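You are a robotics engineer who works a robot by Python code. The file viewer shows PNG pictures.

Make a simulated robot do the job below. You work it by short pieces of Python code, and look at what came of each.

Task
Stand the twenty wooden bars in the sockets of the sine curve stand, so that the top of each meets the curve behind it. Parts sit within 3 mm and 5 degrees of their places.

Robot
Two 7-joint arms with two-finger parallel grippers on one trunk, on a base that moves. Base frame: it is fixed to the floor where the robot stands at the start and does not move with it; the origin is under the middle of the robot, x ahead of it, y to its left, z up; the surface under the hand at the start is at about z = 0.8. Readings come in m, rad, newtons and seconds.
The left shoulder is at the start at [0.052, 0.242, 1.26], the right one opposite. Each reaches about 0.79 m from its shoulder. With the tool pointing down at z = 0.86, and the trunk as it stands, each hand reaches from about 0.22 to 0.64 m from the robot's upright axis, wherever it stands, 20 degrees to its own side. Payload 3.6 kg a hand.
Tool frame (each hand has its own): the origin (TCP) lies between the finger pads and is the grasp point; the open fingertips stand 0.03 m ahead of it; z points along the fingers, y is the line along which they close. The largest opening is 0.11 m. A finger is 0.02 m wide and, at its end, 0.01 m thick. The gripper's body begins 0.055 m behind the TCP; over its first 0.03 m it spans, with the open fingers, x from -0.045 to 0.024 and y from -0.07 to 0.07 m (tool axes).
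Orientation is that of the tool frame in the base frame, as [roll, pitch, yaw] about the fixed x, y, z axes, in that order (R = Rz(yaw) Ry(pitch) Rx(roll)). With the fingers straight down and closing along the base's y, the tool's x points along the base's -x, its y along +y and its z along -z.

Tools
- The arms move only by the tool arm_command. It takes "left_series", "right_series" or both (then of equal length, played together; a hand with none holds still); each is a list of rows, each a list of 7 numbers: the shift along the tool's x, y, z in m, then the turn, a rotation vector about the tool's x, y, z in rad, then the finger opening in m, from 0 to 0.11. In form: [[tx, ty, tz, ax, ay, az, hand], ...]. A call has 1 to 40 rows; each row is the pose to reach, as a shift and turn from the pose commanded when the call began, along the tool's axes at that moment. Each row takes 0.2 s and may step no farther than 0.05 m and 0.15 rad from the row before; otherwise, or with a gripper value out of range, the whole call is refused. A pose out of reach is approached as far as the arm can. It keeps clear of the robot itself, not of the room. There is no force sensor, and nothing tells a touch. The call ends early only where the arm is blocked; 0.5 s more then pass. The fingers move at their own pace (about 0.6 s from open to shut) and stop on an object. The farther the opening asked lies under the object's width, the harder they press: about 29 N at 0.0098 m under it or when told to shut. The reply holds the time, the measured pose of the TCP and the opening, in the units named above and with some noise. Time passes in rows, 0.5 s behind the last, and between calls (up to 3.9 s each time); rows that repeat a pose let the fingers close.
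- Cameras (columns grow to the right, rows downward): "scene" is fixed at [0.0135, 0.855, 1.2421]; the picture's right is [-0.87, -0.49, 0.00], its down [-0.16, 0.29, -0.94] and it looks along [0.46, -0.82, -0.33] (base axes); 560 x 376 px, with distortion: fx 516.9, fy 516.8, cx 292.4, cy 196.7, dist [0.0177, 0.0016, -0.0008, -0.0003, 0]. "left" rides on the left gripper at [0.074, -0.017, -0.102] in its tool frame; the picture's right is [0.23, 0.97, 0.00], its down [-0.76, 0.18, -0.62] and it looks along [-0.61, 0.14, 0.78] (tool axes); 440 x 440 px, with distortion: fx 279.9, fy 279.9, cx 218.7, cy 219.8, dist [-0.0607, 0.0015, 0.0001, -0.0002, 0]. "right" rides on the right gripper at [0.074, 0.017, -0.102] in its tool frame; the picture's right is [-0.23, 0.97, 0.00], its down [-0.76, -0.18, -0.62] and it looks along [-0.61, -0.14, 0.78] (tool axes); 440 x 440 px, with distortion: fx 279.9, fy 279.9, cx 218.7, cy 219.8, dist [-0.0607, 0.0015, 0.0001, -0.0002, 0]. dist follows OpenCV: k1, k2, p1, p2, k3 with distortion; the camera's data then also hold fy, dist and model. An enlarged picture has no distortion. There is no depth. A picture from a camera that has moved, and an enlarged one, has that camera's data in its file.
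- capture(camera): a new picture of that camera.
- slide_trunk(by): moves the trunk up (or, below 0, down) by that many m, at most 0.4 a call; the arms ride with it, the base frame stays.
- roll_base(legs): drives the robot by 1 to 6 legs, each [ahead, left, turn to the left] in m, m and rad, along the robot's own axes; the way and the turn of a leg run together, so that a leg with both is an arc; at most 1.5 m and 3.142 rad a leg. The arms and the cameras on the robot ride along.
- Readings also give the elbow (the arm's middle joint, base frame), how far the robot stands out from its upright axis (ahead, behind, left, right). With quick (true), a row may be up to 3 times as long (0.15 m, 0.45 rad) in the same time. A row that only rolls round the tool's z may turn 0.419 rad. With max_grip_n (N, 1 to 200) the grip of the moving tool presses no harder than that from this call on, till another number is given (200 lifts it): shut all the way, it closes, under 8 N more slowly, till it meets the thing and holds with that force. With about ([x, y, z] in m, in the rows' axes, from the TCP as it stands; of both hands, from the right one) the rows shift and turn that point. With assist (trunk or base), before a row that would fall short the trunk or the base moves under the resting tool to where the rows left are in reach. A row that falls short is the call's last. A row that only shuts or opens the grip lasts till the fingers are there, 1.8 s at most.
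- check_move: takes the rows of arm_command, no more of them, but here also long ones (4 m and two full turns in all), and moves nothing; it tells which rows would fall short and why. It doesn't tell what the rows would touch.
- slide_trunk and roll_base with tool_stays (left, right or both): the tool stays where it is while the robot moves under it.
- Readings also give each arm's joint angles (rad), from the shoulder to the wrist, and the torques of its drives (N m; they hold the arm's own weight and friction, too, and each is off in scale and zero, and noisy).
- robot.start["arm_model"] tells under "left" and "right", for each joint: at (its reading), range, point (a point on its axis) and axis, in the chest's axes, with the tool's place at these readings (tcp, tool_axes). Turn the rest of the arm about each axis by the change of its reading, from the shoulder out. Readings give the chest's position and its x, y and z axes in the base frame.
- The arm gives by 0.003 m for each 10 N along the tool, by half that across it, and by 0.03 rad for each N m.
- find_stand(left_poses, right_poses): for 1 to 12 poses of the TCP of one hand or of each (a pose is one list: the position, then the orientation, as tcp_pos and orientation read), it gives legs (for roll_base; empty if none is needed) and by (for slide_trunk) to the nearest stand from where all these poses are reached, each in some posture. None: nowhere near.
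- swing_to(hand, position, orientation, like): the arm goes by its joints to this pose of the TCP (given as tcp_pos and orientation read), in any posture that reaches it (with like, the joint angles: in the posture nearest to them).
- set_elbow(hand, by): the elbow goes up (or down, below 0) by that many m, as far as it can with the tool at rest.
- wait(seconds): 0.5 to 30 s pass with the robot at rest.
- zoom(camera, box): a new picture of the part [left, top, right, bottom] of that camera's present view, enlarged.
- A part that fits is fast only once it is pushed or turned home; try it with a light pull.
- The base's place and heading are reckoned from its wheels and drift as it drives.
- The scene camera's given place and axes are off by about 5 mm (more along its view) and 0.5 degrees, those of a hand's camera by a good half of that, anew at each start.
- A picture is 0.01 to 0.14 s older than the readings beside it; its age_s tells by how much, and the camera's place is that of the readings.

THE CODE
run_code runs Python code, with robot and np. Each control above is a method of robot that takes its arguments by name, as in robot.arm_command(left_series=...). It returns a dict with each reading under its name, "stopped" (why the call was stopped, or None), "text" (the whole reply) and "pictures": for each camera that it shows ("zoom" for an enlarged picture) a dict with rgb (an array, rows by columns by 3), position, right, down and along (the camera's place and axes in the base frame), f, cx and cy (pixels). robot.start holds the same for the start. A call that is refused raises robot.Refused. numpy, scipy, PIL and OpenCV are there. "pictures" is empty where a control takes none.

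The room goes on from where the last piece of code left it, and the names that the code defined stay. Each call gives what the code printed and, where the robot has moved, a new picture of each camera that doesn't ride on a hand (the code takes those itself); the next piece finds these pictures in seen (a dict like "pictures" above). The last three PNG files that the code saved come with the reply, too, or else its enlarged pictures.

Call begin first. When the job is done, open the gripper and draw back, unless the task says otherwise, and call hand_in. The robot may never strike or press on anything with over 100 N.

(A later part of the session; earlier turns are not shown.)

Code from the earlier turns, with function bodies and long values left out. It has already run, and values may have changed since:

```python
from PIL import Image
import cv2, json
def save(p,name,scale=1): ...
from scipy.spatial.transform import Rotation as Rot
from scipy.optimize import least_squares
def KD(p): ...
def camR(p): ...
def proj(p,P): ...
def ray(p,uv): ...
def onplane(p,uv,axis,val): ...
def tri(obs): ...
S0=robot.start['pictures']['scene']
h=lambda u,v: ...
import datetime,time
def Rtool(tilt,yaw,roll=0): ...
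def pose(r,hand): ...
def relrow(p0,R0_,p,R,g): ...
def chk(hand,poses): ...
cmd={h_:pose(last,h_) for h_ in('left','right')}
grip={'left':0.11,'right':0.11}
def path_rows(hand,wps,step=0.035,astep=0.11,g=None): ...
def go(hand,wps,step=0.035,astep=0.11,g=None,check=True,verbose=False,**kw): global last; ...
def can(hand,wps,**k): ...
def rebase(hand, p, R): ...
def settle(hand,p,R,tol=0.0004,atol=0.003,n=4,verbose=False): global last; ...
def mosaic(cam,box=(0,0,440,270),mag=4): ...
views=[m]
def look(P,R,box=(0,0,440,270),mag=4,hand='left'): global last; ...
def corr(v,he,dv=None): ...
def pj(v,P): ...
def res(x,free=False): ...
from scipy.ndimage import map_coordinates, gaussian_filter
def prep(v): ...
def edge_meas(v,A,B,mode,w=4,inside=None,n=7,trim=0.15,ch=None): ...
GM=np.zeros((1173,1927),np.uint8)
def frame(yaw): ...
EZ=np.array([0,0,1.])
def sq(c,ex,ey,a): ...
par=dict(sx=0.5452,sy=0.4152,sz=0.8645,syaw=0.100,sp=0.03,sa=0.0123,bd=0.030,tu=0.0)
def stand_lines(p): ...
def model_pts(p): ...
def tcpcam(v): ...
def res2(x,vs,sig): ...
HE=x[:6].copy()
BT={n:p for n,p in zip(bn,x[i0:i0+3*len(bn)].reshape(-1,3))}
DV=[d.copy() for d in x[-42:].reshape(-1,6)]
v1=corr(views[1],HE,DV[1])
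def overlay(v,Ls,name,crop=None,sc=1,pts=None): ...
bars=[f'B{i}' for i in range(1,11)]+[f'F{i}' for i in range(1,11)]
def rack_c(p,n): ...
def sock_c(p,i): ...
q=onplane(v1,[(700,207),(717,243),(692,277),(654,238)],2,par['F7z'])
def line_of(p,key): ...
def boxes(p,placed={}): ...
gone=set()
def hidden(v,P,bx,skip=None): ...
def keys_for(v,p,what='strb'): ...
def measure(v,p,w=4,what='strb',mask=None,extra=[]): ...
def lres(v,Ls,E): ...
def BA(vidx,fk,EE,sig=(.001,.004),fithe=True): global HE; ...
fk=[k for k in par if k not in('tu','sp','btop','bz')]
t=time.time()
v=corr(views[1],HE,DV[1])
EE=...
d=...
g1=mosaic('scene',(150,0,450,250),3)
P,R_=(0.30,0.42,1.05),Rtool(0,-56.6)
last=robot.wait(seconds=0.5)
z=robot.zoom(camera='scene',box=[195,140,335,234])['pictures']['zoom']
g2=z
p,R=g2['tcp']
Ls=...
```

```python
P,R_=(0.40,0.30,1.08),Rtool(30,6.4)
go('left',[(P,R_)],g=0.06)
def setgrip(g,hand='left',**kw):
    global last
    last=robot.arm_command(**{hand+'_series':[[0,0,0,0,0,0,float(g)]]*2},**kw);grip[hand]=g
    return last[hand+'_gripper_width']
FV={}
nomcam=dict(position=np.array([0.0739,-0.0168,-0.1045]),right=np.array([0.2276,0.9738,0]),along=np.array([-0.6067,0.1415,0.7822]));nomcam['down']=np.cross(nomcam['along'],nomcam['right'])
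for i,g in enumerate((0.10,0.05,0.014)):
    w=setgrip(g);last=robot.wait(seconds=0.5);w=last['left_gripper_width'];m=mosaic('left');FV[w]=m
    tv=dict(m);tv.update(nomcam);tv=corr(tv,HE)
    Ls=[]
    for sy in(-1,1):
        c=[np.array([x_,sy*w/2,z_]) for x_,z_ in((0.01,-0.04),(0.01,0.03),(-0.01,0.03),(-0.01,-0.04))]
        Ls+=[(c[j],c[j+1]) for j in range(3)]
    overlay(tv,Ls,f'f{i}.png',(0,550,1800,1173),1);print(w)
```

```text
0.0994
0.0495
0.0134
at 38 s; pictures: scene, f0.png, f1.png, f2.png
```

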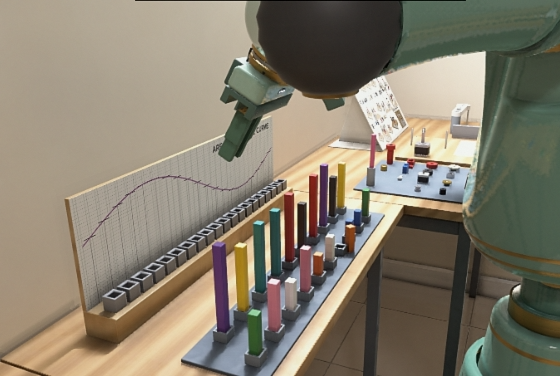

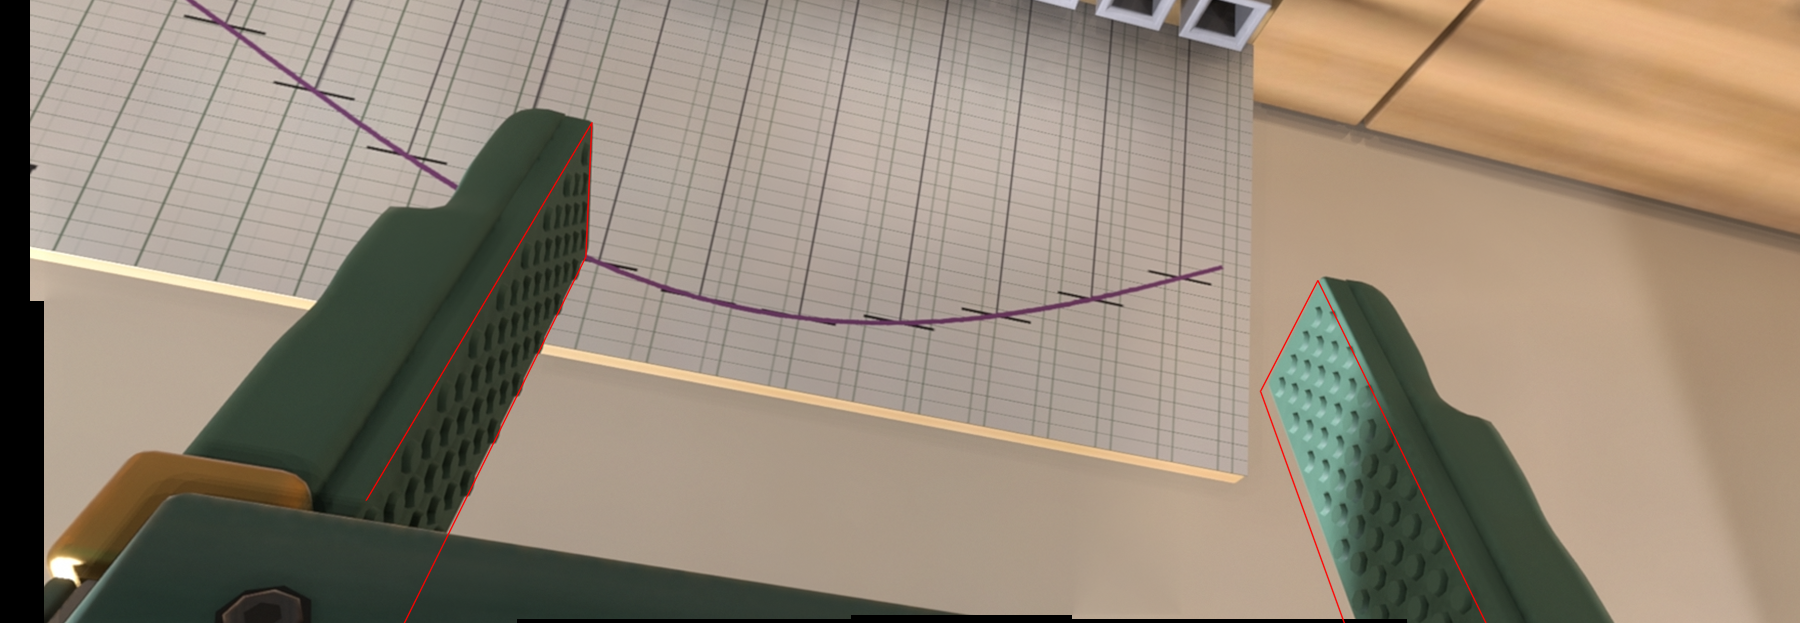

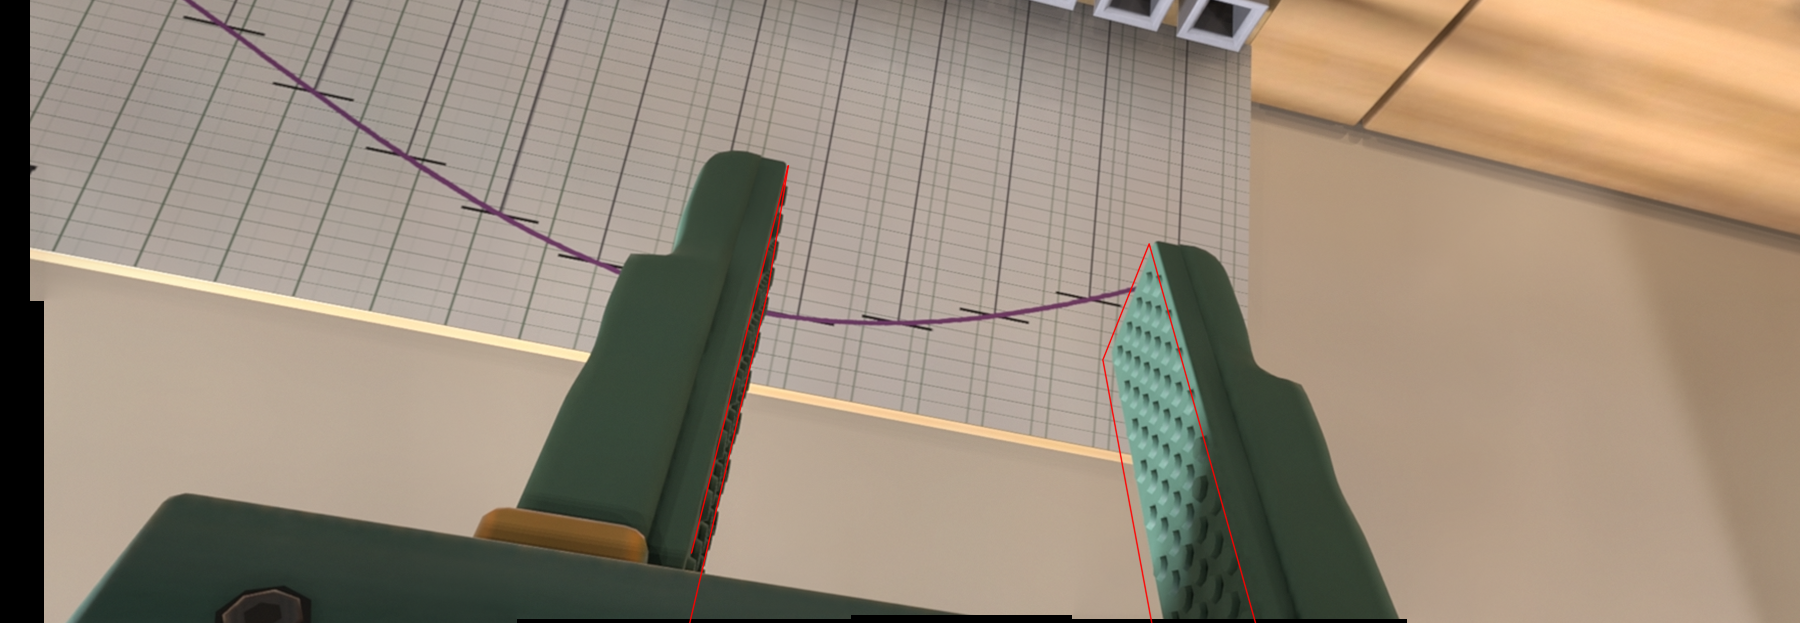

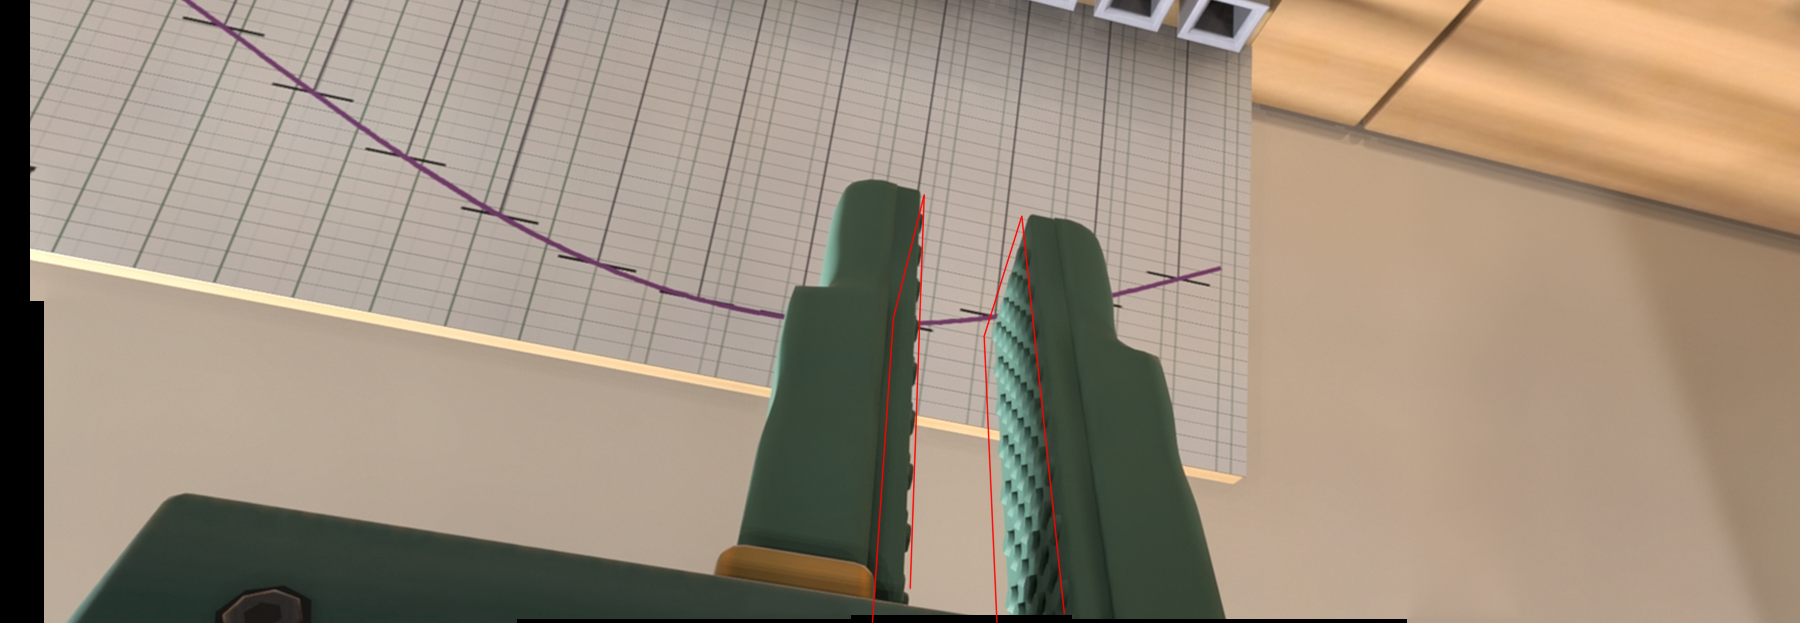

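```python
# refine camera-in-tool with fingertip corners
tipobs={0.0994:((592,672),(1324,826)),0.0495:((787,713),(1156,791)),0.0134:((920,741),(1029,764)),0.1098:((550,662),(1358,835))}
tv0=dict(f=views[0]['f'],cx=views[0]['cx'],cy=views[0]['cy'],**nomcam)
def f(x):
    tv=corr(tv0,x[:6]);o=[]
    for w,(a,b) in tipobs.items():
        o+=list((pj(tv,np.array([[.01,-w/2-x[6],.03],[.01,w/2+x[6],.03]]))-[a,b]).ravel())
    return np.r_[o,(x[:3]-HE[:3])/0.0007,(x[3:6]-HE[3:])/0.002]
s=least_squares(f,np.r_[HE,0.0005],x_scale=0.001);print(s.x*1e3,s.fun)
TC=corr(tv0,s.x[:6]);TCp=TC['position'];TCR=camR(TC);print(TCp,TCR)
for i in range(1,21): par[f't{i}']=0.93425+0.05015*np.sin(np.radians((i-0.5)*18))
TILT=30;YAW=np.degrees(par['syaw']);EX,EY=frame(par['syaw']);RT=Rtool(TILT,YAW);DZ=0.018
def tcp_for(cross,R=RT): return np.array(cross)-R[:,2]*DZ
TOP={i:par[f't{i}'] for i in range(1,21)}
for i in (1,5,10,15,16,17,18,19,20):
    c=sock_c(par,i);c[2]=TOP[i]-0.01
    print(i,can('left',[(tcp_for(c)+[-0.05,0,0.05],RT),(tcp_for(c)+[0,0,0.04],RT),(tcp_for(c),RT)]))
for n in('B1','B10','F1','F5','F8','F10'):
    c=np.array([par[n+'x'],par[n+'y'],par[n+'z']-0.01])
    print(n,can('left',[(tcp_for(c)-RT[:,2]*0.05,RT),(tcp_for(c),RT)]))
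eul=lambda R:list(Rot.from_matrix(R).as_euler('xyz'))
ps=[list(tcp_for(sock_c(par,i)+[0,0,dz]))+eul(RT) for i,dz in((1,.07),(20,.05),(20,.1),(16,.02),(18,.03))]+[list(tcp_for([par[n+'x'],par[n+'y'],par[n+'z']-0.01]))+eul(RT) for n in('F1','F5','F8','F10','B1','B10')]
print(robot.find_stand(left_poses=[[float(x) for x in p] for p in ps])['text'])
```

```text
[-2.1665 -3.6166 -3.5307  1.6586  9.2733 -0.5325  0.7367] [-0.5504 -1.1533 -0.4027  1.2337 -0.3132 -0.4506 -0.0489  0.4244  1.7947  0.4085  0.4772  0.4095 -0.5439 -0.1232 -0.4629 -0.5168 -0.352   0.573  -1.4748
 -0.2239 -1.0225  1.7213]
[ 0.0783 -0.0201 -0.105 ] [[ 0.2335 -0.7626 -0.6033]
 [ 0.9723  0.1788  0.1504]
 [-0.0068 -0.6217  0.7832]]
1 every row is in reach
5 every row is in reach
10 every row is in reach
15 every row is in reach
16 every row is in reach
17 every row is in reach
18 every row is in reach
19 left hand would fall short: row 13, 14 (row 13: joint 2 at its end (1 is at the shoulder); short by 0.008 m and 0.0 rad; the last pose is in reach with the trunk moved by -0.15 m; with assist the robot looks for a place from which the rows are in reach)
20 left hand would fall short: row 12, 13, 14 (row 12: joint 2 at its end (1 is at the shoulder); short by 0.025 m and 0.0 rad; the last pose is in reach with the trunk moved by -0.2 m; with assist the robot looks for a place from which the rows are in reach)
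B1 every row is in reach
B10 every row is in reach
F1 left hand would fall short: row 2, 3, 4, 5 (row 2: joint 4 at its end (1 is at the shoulder); short by 0.029 m and 0.0 rad; another posture of the arm reaches the last pose; with assist the robot looks for a place from which the rows are in reach)
F5 left hand would fall short: row 2, 3, 4 (row 2: joint 4 at its end (1 is at the shoulder); short by 0.021 m and 0.0 rad; another posture of the arm reaches the last pose; with assist the robot looks for a place from which the rows are in reach)
F8 every row is in reach
F10 every row is in reach
legs: [[0.0, -0.075, 0.0], [0.0, 0.0, -0.524]]
by: 0.0
at 38 s; pictures: scene
```

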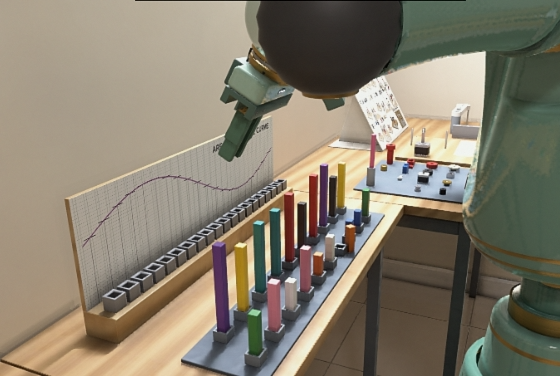

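```python
import itertools
def camview(m,p,R):
    w=dict(m);Rc=R@TCR;w.update(position=p+R@TCp,right=Rc[:,0],down=Rc[:,1],along=Rc[:,2]);return w
def toolof(v):
    R=camR(v)@TCR.T;return v['position']-R@TCp,R
def hull_mask(mask,v,pts):
    Pc=(pts-v['position'])@v['along'];pts=pts[Pc>0.005]
    if len(pts)>2: cv2.fillConvexPoly(mask,cv2.convexHull(np.clip(pj(v,pts),-8000,8000).astype(np.int32)),1)
def boxpts(xs,ys,zs): return np.array(list(itertools.product(xs,ys,zs)),float)
held=None
def gmask(m,w):
    tv=camview(m,np.zeros(3),np.eye(3));mask=np.zeros(m['rgb'].shape[:2],np.uint8)
    for s_ in(-1,1):
        hull_mask(mask,tv,boxpts((-.012,.012),(s_*(w/2-.001),s_*(w/2+.0135)),(0,.032)))
        hull_mask(mask,tv,boxpts((-.012,.012),(s_*(w/2-.001),s_*(w/2+.017)),(-.055,.003)))
    hull_mask(mask,tv,boxpts((-.03,.026),(-.07,.07),(-.07,-.053)))
    if held is not None:
        hull_mask(mask,tv,held['p']+boxpts((-.009,.009),(-.009,.009),(0.002,-held['L']-0.002))@held['R'].T)
    return mask
placed={}   # socket -> bar
def placed_boxes(): return [('P%d'%i,sock_c(par,i)[:2],par['syaw'],0.0075,0.84,TOP[i]) for i in placed]
def coarse(v,rad=28):
    im=prep(v)[...,2]*0.6+prep(v)[...,0]*0.4;gx=cv2.Sobel(im,cv2.CV_32F,1,0,ksize=3)/8;gy=cv2.Sobel(im,cv2.CV_32F,0,1,ksize=3)/8
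    gx=gaussian_filter(gx,1.5);gy=gaussian_filter(gy,1.5)
    H,W=im.shape;S=np.zeros((2*rad+1,2*rad+1));bx=boxes(par)+placed_boxes()
    for k in keys_for(v,par,'srb'):
        A,B,mode,c=line_of(par,k);P=A+(B-A)*np.array([.25,.5,.75])[:,None]
        if ((P-v['position'])@v['along']).min()<0.03: continue
        uv=pj(v,P);t=uv[2]-uv[0];t/=np.linalg.norm(t);nn=np.array([-t[1],t[0]]);uv=np.round(uv).astype(int)
        if (uv<rad).any() or (uv>=np.array([W,H])-rad-1).any() or v['mask'][uv[:,1],uv[:,0]].any() or hidden(v,P,bx,k.split('_')[0]): continue
        if (pj(v,c)[0]-uv[1])@nn<0: nn=-nn
        for x_,y_ in uv:
            g=gx[y_-rad:y_+rad+1,x_-rad:x_+rad+1]*nn[0]+gy[y_-rad:y_+rad+1,x_-rad:x_+rad+1]*nn[1]
            S+=np.clip(g if k[0] in 'sr' else abs(g),-6,6)
    j=np.unravel_index(np.argmax(S),S.shape);return np.array([j[1]-rad,j[0]-rad])
OFF=[np.zeros(3),np.eye(3)]   # true tool = reading corrected by OFF
def shiftv(v,d):
    Rn=camR(v)@Rot.from_rotvec(d[3:]).as_matrix();w=dict(v);w.update(position=v['position']+d[:3],right=Rn[:,0],down=Rn[:,1],along=Rn[:,2]);return w
LOG=[]
def locate(tag='',box=(0,0,440,205),what='strb'):
    global last
    m=mosaic('left',box);prep(m);m['mask']=gmask(m,last['left_gripper_width'])
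    pr,Rr=pose(last,'left');v0=camview(m,pr+OFF[0],OFF[1]@Rr)
    sh=coarse(v0);d=np.zeros(6);d[3]=sh[1]/m['f']/1.25;d[4]=-sh[0]/m['f']/1.1
    for w in(8,5,3,3):
        E=measure(shiftv(v0,d),par,w,what,extra=placed_boxes());Ls={k:line_of(par,k) for k in E}
        s=least_squares(lambda x:np.r_[lres(shiftv(v0,x),Ls,E),x/np.array([.004]*3+[.015]*3)*0.5],d,loss='cauchy',f_scale=w/5,x_scale=[.001]*3+[.004]*3);d=s.x
    v=shiftv(v0,d);p,R=toolof(v);OFF[0]=p-pr;OFF[1]=R@Rr.T
    r_=abs(s.fun[:-6]);v['E']=E;v['ok']=len(E)>=20 and np.median(r_)<0.6
    print(f"[{tag}] edges {len(E)} med {np.median(r_):.2f} out {np.mean(r_>1.5):.2f} shift {sh} true-read mm {np.round(OFF[0]*1e3,1)} mrad {np.round(Rot.from_matrix(OFF[1]).as_rotvec()*1e3,1)}")
    pg,_=toolof(corr(m,HE));LOG.append((tag,p,R,pr,Rr,pg,last['left_joint angles']))
    v['tool']=(p,R);return v
def rd(p,R): return np.array(p)-OFF[0],OFF[1].T@R    # wanted true pose -> wanted reading
def now():
    pr,Rr=pose(last,'left');return pr+OFF[0],OFF[1]@Rr
def gotrue(wps,fine=True,tol=0.0003,**k):
    ws=[rd(w[0],w[1])+tuple(w[2:]) for w in wps];go('left',ws,**k)
    if fine: return settle('left',ws[-1][0],ws[-1][1],tol=tol,atol=0.003)
def show(v,name,P,half=(350,300),sc=2,extra=[]):
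    c=pj(v,P)[0].astype(int);H,W=v['rgb'].shape[:2]
    x0=int(np.clip(c[0]-half[0],0,max(0,W-2*half[0])));y0=int(np.clip(c[1]-half[1],0,max(0,H-2*half[1])))
    overlay(v,[line_of(par,k) for k in v['E']]+extra,name,(x0,y0,x0+2*half[0],y0+2*half[1]),sc)
def serr(p,R):
    pn,Rn=now();M=np.array([EX,EY,EZ]);return np.round(M@(pn-p)*1e3,2),np.round(M@Rot.from_matrix(Rn@R.T).as_rotvec()*1e3,1)
RT=Rtool(22,YAW)
def grasp_pose(n,below=0.015,R=None):
    R=RT if R is None else R
    return tcp_for([par[n+'x'],par[n+'y'],par[n+'z']-below],R),R
pg,Rg=grasp_pose('B6')
pre=pg-Rg[:,2]*0.04
gotrue([(np.array([pre[0],pre[1],1.03]),Rg),(pre,Rg,0.02)],g=0.036)
v=locate('pre B6');print(serr(pre,Rg),last['left_joint angles'],last['left_elbow'])
overlay(v,[line_of(par,k) for k in v['E']],'o.png')
```

```text
[pre B6] edges 27 med 0.43 out 0.22 shift [-1  3] true-read mm [ 0.2  0.4 -1.6] mrad [-0.4 -0.7  3. ]
(array([ 0.12,  0.95, -1.91]), array([-8.5,  1.3,  2.3])) [1.271, 0.457, -1.627, 2.068, 1.407, -1.948, 2.372] [0.3225, 0.3545, 1.1442]
at 43 s; pictures: scene, o.png
```

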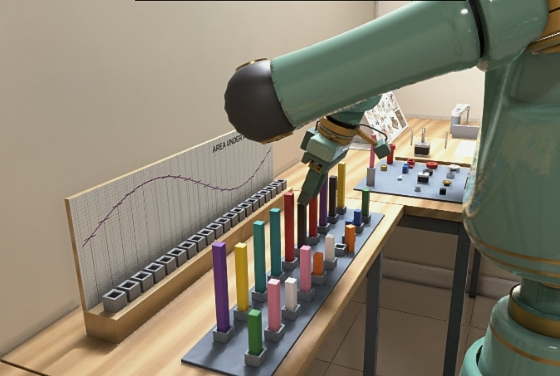

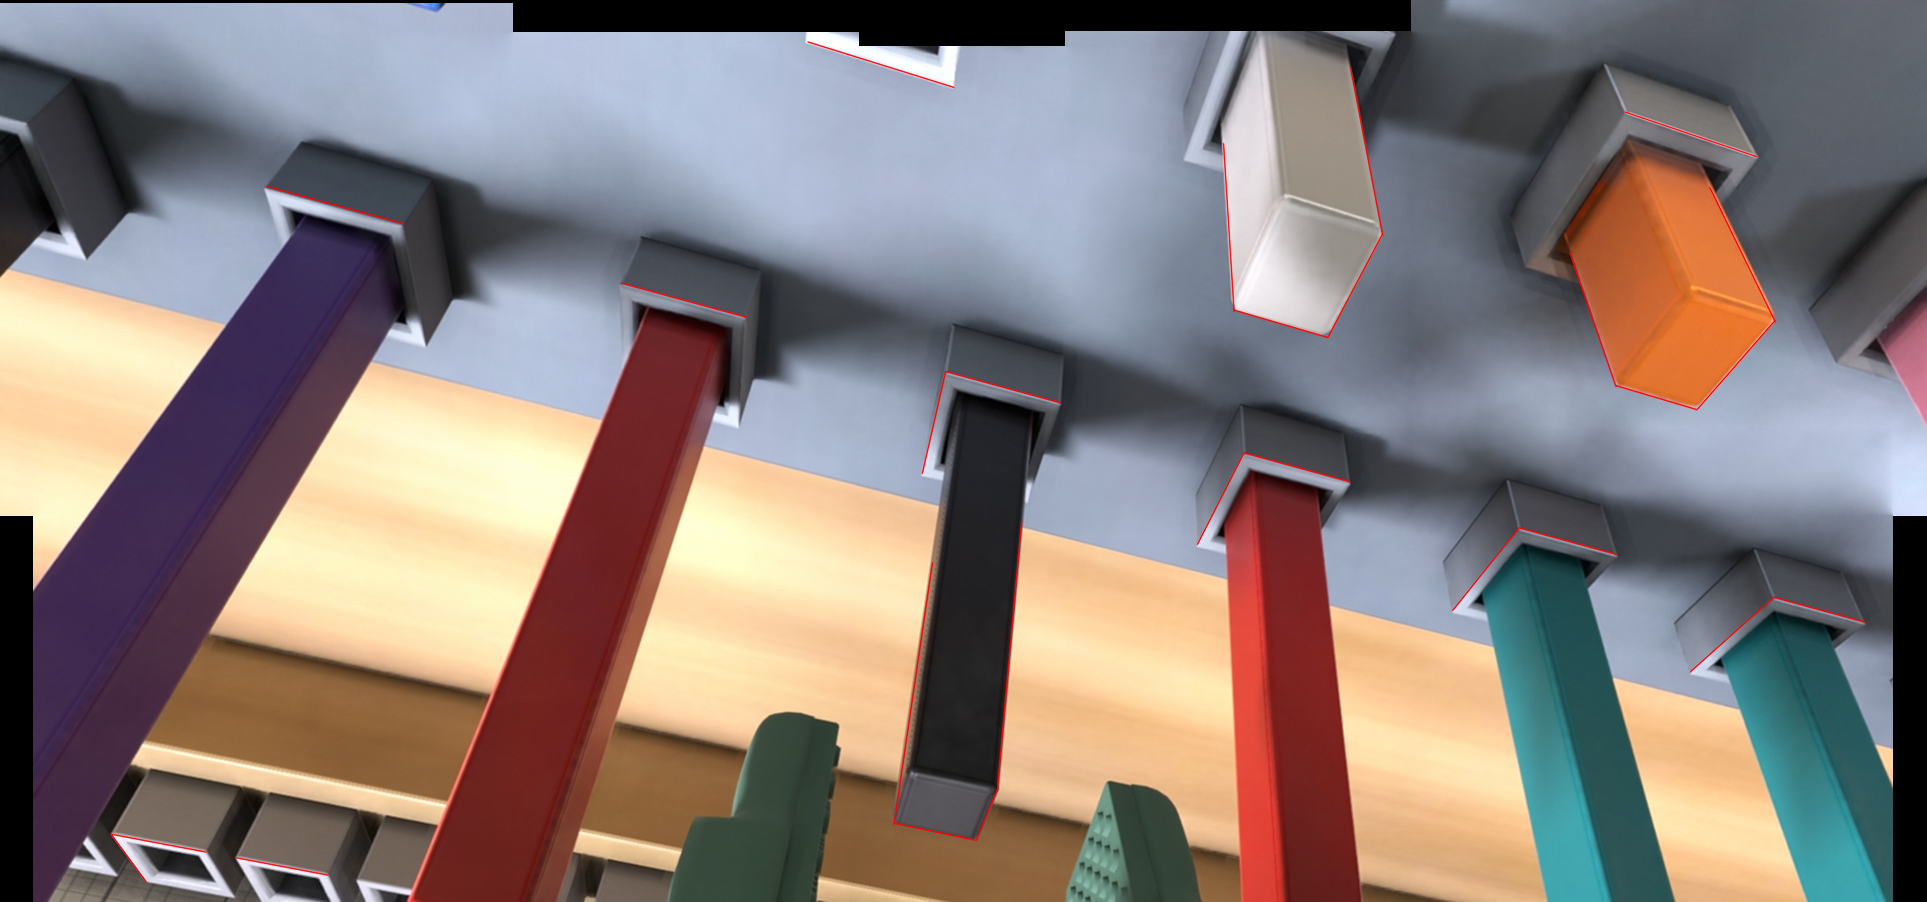

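```python
print(settle('left',*rd(pre,Rg),tol=0.0003,atol=0.002,n=6,verbose=True))
print(last['text'])
v=locate('pre B6',box=(0,0,440,270));print(serr(pre,Rg))
```

```text
settle [-0.02 -0.96  1.91] [ 8.6 -0.3 -2.3]
 settle [-0.12 -0.16  0.41] [-2.4  4.5  1.5]
 settle [-0.62  0.74  0.01] [ 1.8 -7.1 -0.3]
 settle [ 0.28 -0.16 -0.89] [-3.   1.4  1.1]
 settle [-0.72  0.44  1.41] [-3.   1.4  1.1]
 settle [ 0.68 -0.86 -1.19] [-3.   1.4  1.1]
(array([ 0.0017, -0.0011, -0.0001]), array([-0.0035,  0.0049,  0.0066]))
t: 46.4
left_tcp_pos: [0.4058, 0.0693, 0.9482]
left_orientation: [-3.139, 0.378, -3.026]
left_gripper_width: 0.0354
left_joint angles: [1.278, 0.449, -1.627, 2.063, 1.426, -1.958, 2.384]
left_joint torques: [16.37, -0.08, 4.44, 3.27, -0.38, -0.16, -0.02]
left_elbow: [0.3244, 0.3501, 1.1471]
right_tcp_pos: [0.359, -0.4504, 1.1711]
right_orientation: [-3.14, 0.172, 2.531]
right_gripper_width: 0.11
right_joint angles: [2.534, 1.552, -2.1, 2.089, -2.353, 2.246, -2.819]
right_joint torques: [7.27, -9.38, 7.33, 0.04, -0.02, -0.1, 0.04]
right_elbow: [0.084, -0.5535, 1.2723]
left joints allow a turn about the tool's z of: [5.411, -0.698]
trunk travel left (down, up): [-0.372, 0.391]
robot x, y, heading: [0.0025, 0.0003, 0.002]
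stands out: [0.427, 0.271, 0.408, 0.618]
chest position: [0.034, 0.0, 1.2587]
chest axes: [[0.9958, 0.0, -0.0913], [0.0, 1.0, 0.0002], [0.0913, -0.0002, 0.9958]]
[pre B6] edges 63 med 0.39 out 0.13 shift [-2  2] true-read mm [-1.4  0.9 -2. ] mrad [-1.7 -2.9  4.3]
(array([ 0.04, -0.72, -0.52]), array([-4.4,  3.2,  7.8]))
at 46 s; pictures: scene, 320_zoom.png, 321_zoom.png, 322_zoom.png
```

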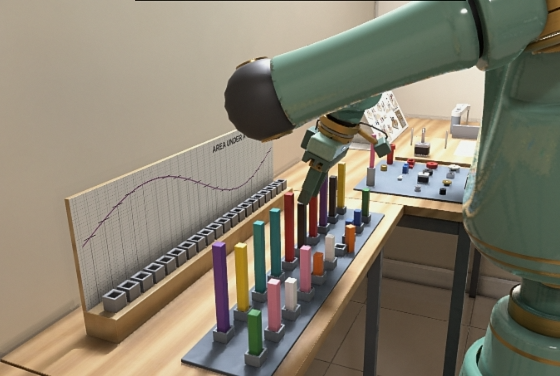

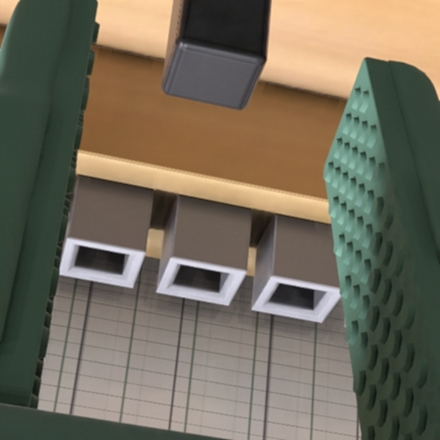

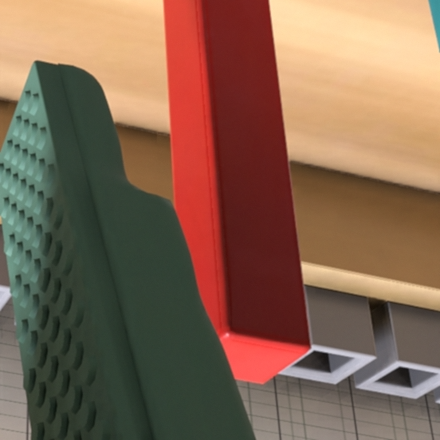

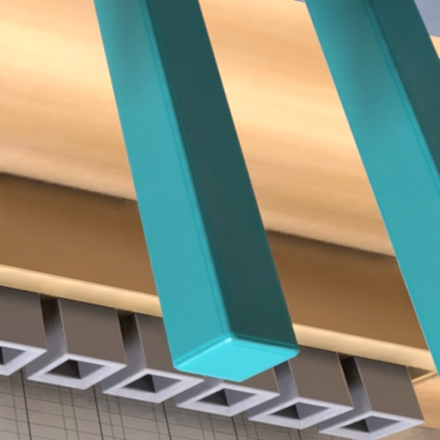

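```python
M_=np.array([EX,EY,EZ])
def nudge(d,rv=None,reps=2):
    """shift by d (base axes), optional small turn rv (base axes)"""
    global last
    pm,Rm=pose(last,'left');rv=np.zeros(3) if rv is None else np.array(rv)
    row=[float(x) for x in list(Rm.T@np.array(d))+list(Rm.T@rv)+[grip['left']]]
    last=robot.arm_command(left_series=[row]*reps)
    cmd['left']=(cmd['left'][0]+d,Rot.from_rotvec(rv).as_matrix()@cmd['left'][1])
    if last['stopped']: print(last['text']);raise RuntimeError('stopped')
for l in LOG: print(l[0],np.round((l[1]-l[3])*1e3,1),np.round((l[1]-l[5])*1e3,1))
p0=pose(last,'left')[0];R0r=pose(last,'left')[1];t0=LOG[-1][1];tR0=LOG[-1][2];acc=np.zeros(3)
for j,d in enumerate(([0,0,0],[1,0,0],[1,0,0],[-1,0,0],[-1,0,0],[0,1,0],[0,1,0],[0,-1,0],[0,-1,0],[0,0,4],[0,0,-4],[0,0,-4])):
    nudge(M_.T@np.array(d)*1e-3);acc+=d
    p1,R1=pose(last,'left')
    print(acc,'read',np.round(M_@(p1-p0)*1e3,1),np.round(M_@Rot.from_matrix(R1@R0r.T).as_rotvec()*1e3),last['chest position'])
    if j in(2,4,6,9,11):
        v=locate('t',box=(0,0,440,270));print('      vision',np.round(M_@(v['tool'][0]-t0)*1e3,1),np.round(M_@Rot.from_matrix(v['tool'][1]@tR0.T).as_rotvec()*1e3),'true-camgiven',np.round((LOG[-1][1]-LOG[-1][5])*1e3,1))
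Image.new('RGB',(8,8)).save('x.png')
```

```text
pre B6 [ 0.2  0.4 -1.6] [-2.  -1.  -0.1]
pre B6 [-1.4  0.9 -2. ] [-1.4  0.2 -1.2]
[0. 0. 0.] read [0.  0.1 0.3] [-2. -0. -1.] [0.0339, 0.0, 1.2587]
[1. 0. 0.] read [ 0.9  1.3 -0.1] [-2. -0. -1.] [0.0339, 0.0, 1.2587]
[2. 0. 0.] read [ 0.7  1.3 -0.1] [-2. -0. -1.] [0.0339, 0.0, 1.2587]
[t] edges 66 med 0.41 out 0.13 shift [ 5 -2] true-read mm [-0.7  0.  -1.9] mrad [-0.5 -2.6  5.1]
      vision [ 1.3  0.4 -0. ] [-1.  0.  0.] true-camgiven [-0.8 -0.8  0.1]
[1. 0. 0.] read [-1.1  0.4  0.4] [-2. -0. -1.] [0.0339, 0.0, 1.2587]
[0. 0. 0.] read [-0.8  0.9 -1.1] [-2. -0. -1.] [0.0339, 0.0, 1.2587]
[t] edges 63 med 0.41 out 0.13 shift [ 1 -5] true-read mm [-0.5  0.  -1.2] mrad [-0.5 -3.   5.2]
      vision [-0.  -0.  -0.2] [-1. -0.  0.] true-camgiven [-0.4 -0.3 -0.5]
[0. 1. 0.] read [-1.2  0.1 -0.3] [-2. -0. -1.] [0.0339, 0.0, 1.2587]
[0. 2. 0.] read [-1.3  1.7 -0.2] [-2. -0. -1.] [0.0339, 0.0, 1.2587]
[t] edges 66 med 0.43 out 0.13 shift [-4 -1] true-read mm [-0.1  1.1 -1.9] mrad [-0.4 -2.9  4.9]
      vision [-0.   1.7 -0.1] [-1. -0. -0.] true-camgiven [-1.4 -0.5  0.3]
[0. 1. 0.] read [-2.   1.6 -0.5] [-2. -0. -1.] [0.0339, 0.0, 1.2587]
[0. 0. 0.] read [-2.2  0.7 -0.5] [-2. -0. -1.] [0.0339, 0.0, 1.2587]
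[0. 0. 4.] read [-2.6  0.5  3.4] [-2. -0. -1.] [0.0339, 0.0, 1.2587]
[t] edges 73 med 0.40 out 0.10 shift [ 3 -1] true-read mm [ 0.5  0.8 -2.2] mrad [-1.2 -2.6  4.9]
      vision [-0.7  0.2  3.3] [-1.  0. -0.] true-camgiven [-1.6 -0.4 -0.9]
[0. 0. 0.] read [-2.1  0.5 -1.2] [-2. -0. -1.] [0.0339, 0.0, 1.2587]
[ 0.  0. -4.] read [-2.6  0.2 -4.6] [0. 0. 0.] [0.0339, 0.0, 1.2587]
[t] edges 59 med 0.43 out 0.15 shift [-2 -1] true-read mm [ 0.1  1.1 -1.7] mrad [-1.8 -3.   4.7]
      vision [-1.1  0.2 -4.2] [-0. -0.  0.] true-camgiven [-1.3 -0.7  0.9]
at 53 s; pictures: scene, x.png
```

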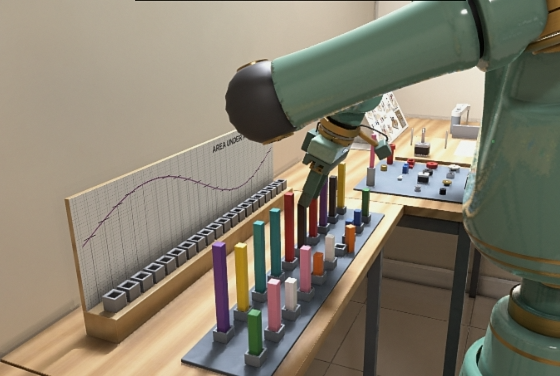

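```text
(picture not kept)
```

```python
def fitz(v,A,B,z0,w=8):
    A=A.copy();B=B.copy();A[2]=B[2]=z0
    m=edge_meas(v,A,B,'any',w=w)
    if m is None or m[1]<5: return None
    # intersect the rays with the upright plane through A,B
    n=np.cross(B-A,EZ);d=ray(v,m[0]);t=((A-v['position'])@n)/(d@n);return (v['position']+d*t[:,None])[:,2].mean()
zs=[fitz(v,*line_of(par,f'r{n}_0')[:2],0.8035) for n in('B3','B4','B5','B6','B7','B8','F5')];print(zs)
for k in(4,5):
    vv=corr(views[k],HE,DV[k]);zs=[fitz(vv,*line_of(par,f's{i}_0')[:2],0.837) for i in range(2,12)];print(np.round([z for z in zs if z],4))
# inner size of a socket: rectified picture of socket 5's top
def rectify(v,c,ax,ay,half,res=0.00005):
    g=np.arange(-half,half,res);X,Y=np.meshgrid(g,g);P=c+X[...,None]*ax+Y[...,None]*ay
    uv=pj(v,P.reshape(-1,3)).reshape(len(g),len(g),2).astype(np.float32);return cv2.remap(v['rgb'],uv[...,0],uv[...,1],cv2.INTER_CUBIC)
a=rectify(corr(views[5],HE,DV[5]),sock_c(par,5),-EY,-EX,0.015);b=rectify(corr(views[1],HE,DV[1]),rack_c(par,'F7'),-EY,-EX,0.015)
Image.fromarray(np.hstack([a,b])).save('o.png')
```

```text
[np.float64(0.8033331251609183), np.float64(0.8033315249831385), None, None, None, None, np.float64(0.8037471479684677)]
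[0.8376 0.8376 0.8376 0.8376 0.8376 0.8376 0.8376 0.8376 0.8375 0.8375]
[0.8376 0.8376 0.8376 0.8375 0.8375 0.8375 0.8375 0.8375 0.8375 0.8375]
at 53 s; pictures: o.png
```

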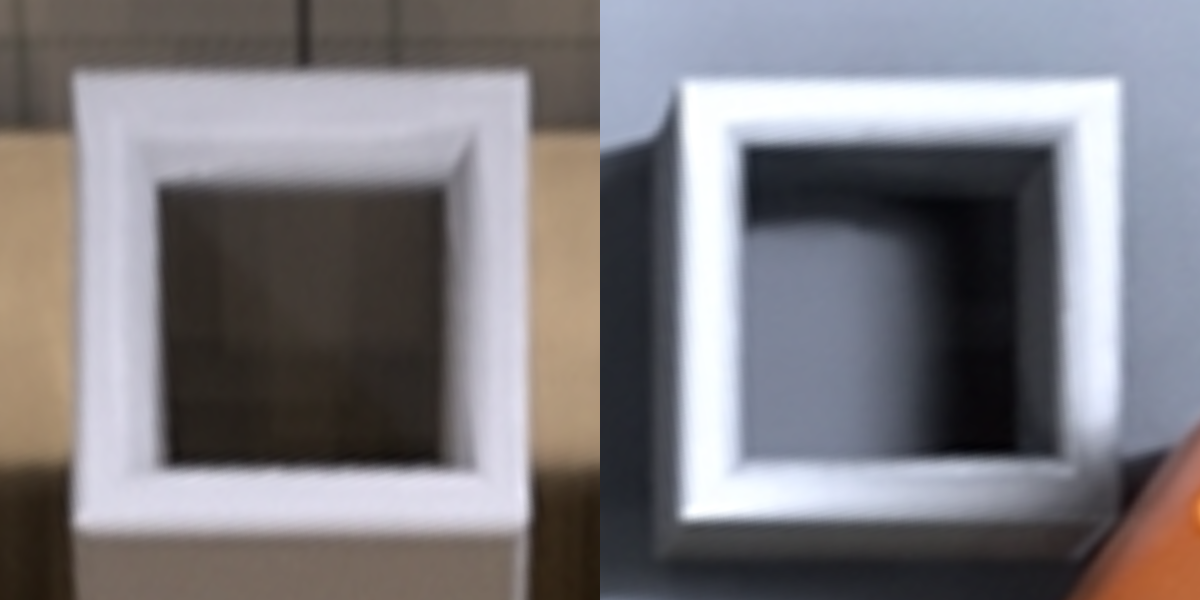

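```python
RF,SF=0.8033,0.8375
FULL=(0,0,440,270)
def loc(tag):
    v=locate(tag,box=FULL)
    if not v['ok']:
        overlay(v,[line_of(par,k) for k in v['E']],'bad.png');raise RuntimeError('poor localisation')
    rebase('left',*v['tool']);return v
def go2(wps,**k):
    """open loop in true coordinates; cmd holds the believed true pose"""
    global last
    rows=path_rows('left',wps,k.pop('step',0.035),k.pop('astep',0.11),k.pop('g',None))
    while rows:
        ch,rows=rows[:40],rows[40:];p0,Rc=cmd['left']
        rr=[[float(x) for x in relrow(p0,Rc,p,R,gg)] for p,R,gg in ch]
        if len(rr)==1: rr=rr*2
        t=robot.check_move(left_series=rr)['text']
        if 'every row is in reach' not in t: raise RuntimeError(t)
        last=robot.arm_command(left_series=rr,**k);cmd['left']=(ch[-1][0],ch[-1][1]);grip['left']=ch[-1][2]
        e=now()[0]-cmd['left'][0]
        if last['stopped'] or np.linalg.norm(e)>0.008: print(last['text']);raise RuntimeError('stopped/off %s %s'%(last['stopped'],e))
    return last
rebase('left',*v['tool'])
go2([(pg+[0,0,0.008],Rg,0.01)]);v=loc('near');print(serr(pg+[0,0,0.008],Rg))
go2([(pg,Rg,0.004)]);v=loc('at');print(serr(pg,Rg))
show(v,'o1.png',pg,(500,450),1)
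```

```text
[near] edges 36 med 0.41 out 0.11 shift [-1  3] true-read mm [-0.1  0.7 -1.9] mrad [ 0.2 -0.7  4.5]
(array([-0.81,  0.49,  0.41]), array([-0.4, -2.7, -0.2]))
[at] edges 27 med 0.30 out 0.09 shift [-5  0] true-read mm [-0.5  1.3 -2. ] mrad [ 0.  -2.3  4.3]
(array([ 1.26, -0.12, -0.2 ]), array([-0.8, -4.3, -0.4]))
at 55 s; pictures: scene, o1.png
```

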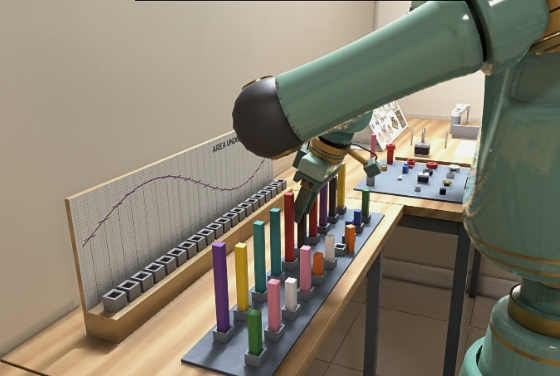

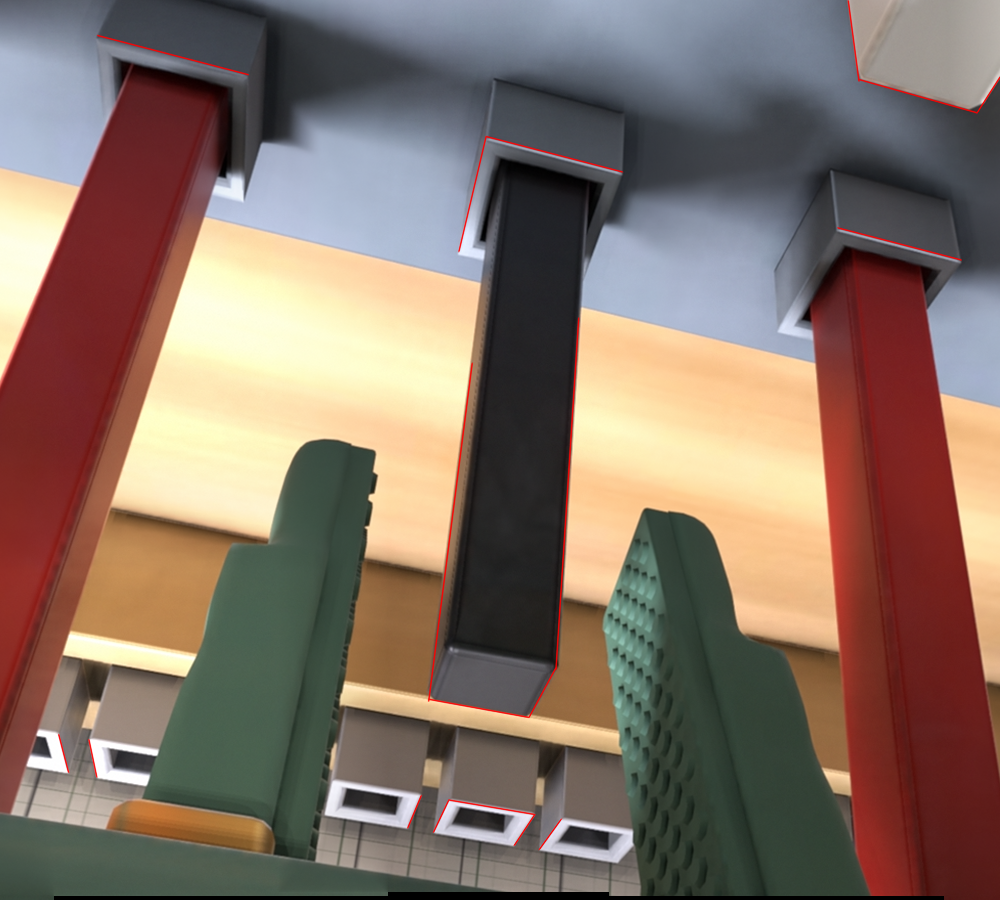

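```python
_line0=line_of
def line_of(p,key):
    k0,j=key.split('_')
    if k0[0] in 'BF' and int(j)>=8:
        ex,ey=frame(p[k0+'r']);c=np.array([p[k0+'x'],p[k0+'y'],p[k0+'z']]);A=sq(c,ex,ey,p['b']-0.0003)[int(j)-8][0].copy();B=A.copy();A[2]=0.826;B[2]=0.862;return A,B,'any',c
    return _line0(p,key)
_keys0=keys_for
def keys_for(v,p,what='strb'):
    ks=_keys0(v,p,what)
    return ks+[k.split('_')[0]+'_%d'%(int(k.split('_')[1])+4) for k in ks if k[0] in 'BF' and int(k.split('_')[1])>=4 and p[k.split('_')[0]+'z']>0.885]
PAIR=dict(B1=5,B8=5,B5=4,B7=4,B3=3,B4=3,B2=2,B10=2,B6=1,B9=1,F2=11,F4=11,F1=12,F10=12,F3=13,F6=13,F5=14,F7=14,F8=15,F9=15)
LEN={n:TOP[i]-SF for n,i in PAIR.items()}
print({n:round((par[n+'z']-RF-LEN[n])*1e3,1) for n in bars})
def set_held(n,v):
    global held
    p,R=v['tool'];ex,ey=frame(par[n+'r']);top=np.array([par[n+'x'],par[n+'y'],RF+LEN[n]])
    pt=R.T@(top-p);pt[1]=0
    z=R.T@EZ;z[1]=0;z/=np.linalg.norm(z);y=np.array([0,1.,0])
    held=dict(n=n,L=LEN[n],p=pt,R=np.array([np.cross(y,z),y,z]).T);held['p0']=pt.copy();held['R0']=held['R'].copy();gone.add(n)
def bar_lines(p,R,L,cam):
    """silhouette lines of a bar with top centre p and axes R, seen from cam"""
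    ex,ey,ez=R.T;b=0.0066;d=cam-p;vis=[d@nn>0.007 for nn in(-ex,ey,ex,-ey)];out={}
    top=sq(p,ex,ey,b);bot=sq(p-ez*(L-0.0003),ex,ey,b+0.0001)
    s0=0.004;ns=max(1,int(round((L-s0)/0.025)));ss=np.linspace(s0,L-0.001,ns+1)
    for j in range(4):
        if vis[j]!=vis[j-1]:
            for i in range(ns): out[f'v{j}{i}']=(top[j][0]-ez*ss[i],top[j][0]-ez*ss[i+1])
        if vis[j]: out[f'b{j}']=bot[j]
        elif j==2: out['t2']=(top[2][0]-ez*0.0003,top[2][1]-ez*0.0003)
    return out
def held_pose(x):
    g=held['p0']-held['R0'][:,2]*0.012
    Rx=Rot.from_rotvec(x[3:]).as_matrix();return g+Rx@(held['p0']-g)+x[:3],Rx@held['R0']
def fit_held(v,bottom=True,ws=(12,6,3)):
    tv=camview(v,np.zeros(3),np.eye(3));hm=held.copy();held_=held
    mask=np.zeros(v['rgb'].shape[:2],np.uint8);w_=last['left_gripper_width']
    for s_ in(-1,1): hull_mask(mask,tv,boxpts((-.011,.011),(s_*(w_/2-.001),s_*(w_/2+.016)),(-.055,.031)))
    x=held.get('x',np.zeros(6));sig=np.array([.0004,.0004,.0004,.008,.02,.01])
    for w in ws:
        Ls=bar_lines(*held_pose(x),held['L'],TCp);E={}
        for k,(A,B) in Ls.items():
            if k[0]=='b' and not bottom: continue
            uv=np.round(pj(tv,A+(B-A)*np.array([.15,.5,.85])[:,None])).astype(int)
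            if (uv<0).any() or (uv>=mask.shape[::-1]).any() or mask[uv[:,1],uv[:,0]].any(): continue
            m=edge_meas(tv,A,B,'any',w=w)
            if m is not None and m[1]>5: E[k]=m[0]
        s=least_squares(lambda y:np.r_[lres(tv,{**Ls,**bar_lines(*held_pose(y),held['L'],TCp)},E),y/sig*0.6],x,loss='soft_l1',f_scale=1,x_scale=sig);x=s.x
    held['x']=x;held['p'],held['R']=held_pose(x);held['E']=E
    b=held['p']-held['R'][:,2]*held['L'];b0=held['p0']-held['R0'][:,2]*held['L']
    print('  held edges',list(E),'res',np.round(abs(s.fun[:-6]).max(),1) if E else None,'x',np.round(x*1e3,1),'foot moved',np.round(held['R0'].T@(b-b0)*1e3,1))
def held_world(v):
    p,R=v['tool'];return p+R@held['p'],R@held['R']
def held_overlay(v):
    p,R=held_world(v);return [(A,B,0,0,(0,255,0)) for A,B in bar_lines(p,R,held['L'],v['position']).values()]
print(setgrip(0.0,max_grip_n=12));last=robot.wait(seconds=0.5);print(last['left_gripper_width'])
v=loc('closed');print(serr(pg,Rg));set_held('B6',v);print(held)
p,R=v['tool'];go2([(p+[0,0,0.02],R,0.005),(p+[0,0,0.04],R,0.01)])
v=loc('lifted');fit_held(v);print(last['left_gripper_width'])
show(v,'o1.png',held_world(v)[0]-EZ*0.05,(350,450),2,held_overlay(v))
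```

```text
{'B1': np.float64(0.2), 'B2': np.float64(0.1), 'B3': np.float64(-0.7), 'B4': np.float64(-0.2), 'B5': np.float64(-0.1), 'B6': np.float64(0.0), 'B7': np.float64(0.1), 'B8': np.float64(-0.4), 'B9': np.float64(-0.7), 'B10': np.float64(-0.7), 'F1': np.float64(3.2), 'F2': np.float64(1.6), 'F3': np.float64(-0.2), 'F4': np.float64(0.4), 'F5': np.float64(-0.3), 'F6': np.float64(-0.2), 'F7': np.float64(-0.7), 'F8': np.float64(0.2), 'F9': np.float64(-1.8), 'F10': np.float64(0.3)}
0.0137
0.0137
[closed] edges 31 med 0.40 out 0.08 shift [ 7 -6] true-read mm [-0.   0.3 -0.7] mrad [-0.4 -1.6  4.2]
(array([ 1.08, -0.3 ,  0.46]), array([-0. , -3.6, -0. ]))
{'n': 'B6', 'L': np.float64(0.10459518842176763), 'p': array([-0.0044,  0.    ,  0.0041]), 'R': array([[-0.9258,  0.    , -0.3779],
       [ 0.    ,  1.    ,  0.    ],
       [ 0.3779,  0.    , -0.9258]]), 'p0': array([-0.0044,  0.    ,  0.0041]), 'R0': array([[-0.9258,  0.    , -0.3779],
       [ 0.    ,  1.    ,  0.    ],
       [ 0.3779,  0.    , -0.9258]])}
[lifted] edges 85 med 0.39 out 0.04 shift [-5  6] true-read mm [-0.3  0.8 -2.8] mrad [ 0.6 -0.7  4.1]
  held edges ['b0', 'v11', 'v12', 'v13', 'v32', 'v33', 'b3'] res 0.9 x [ 0.   0.1 -0.4 11.   0.7 25.7] foot moved [-0.2  0.   0.3]
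0.0137
at 59 s; pictures: scene, o1.png
```

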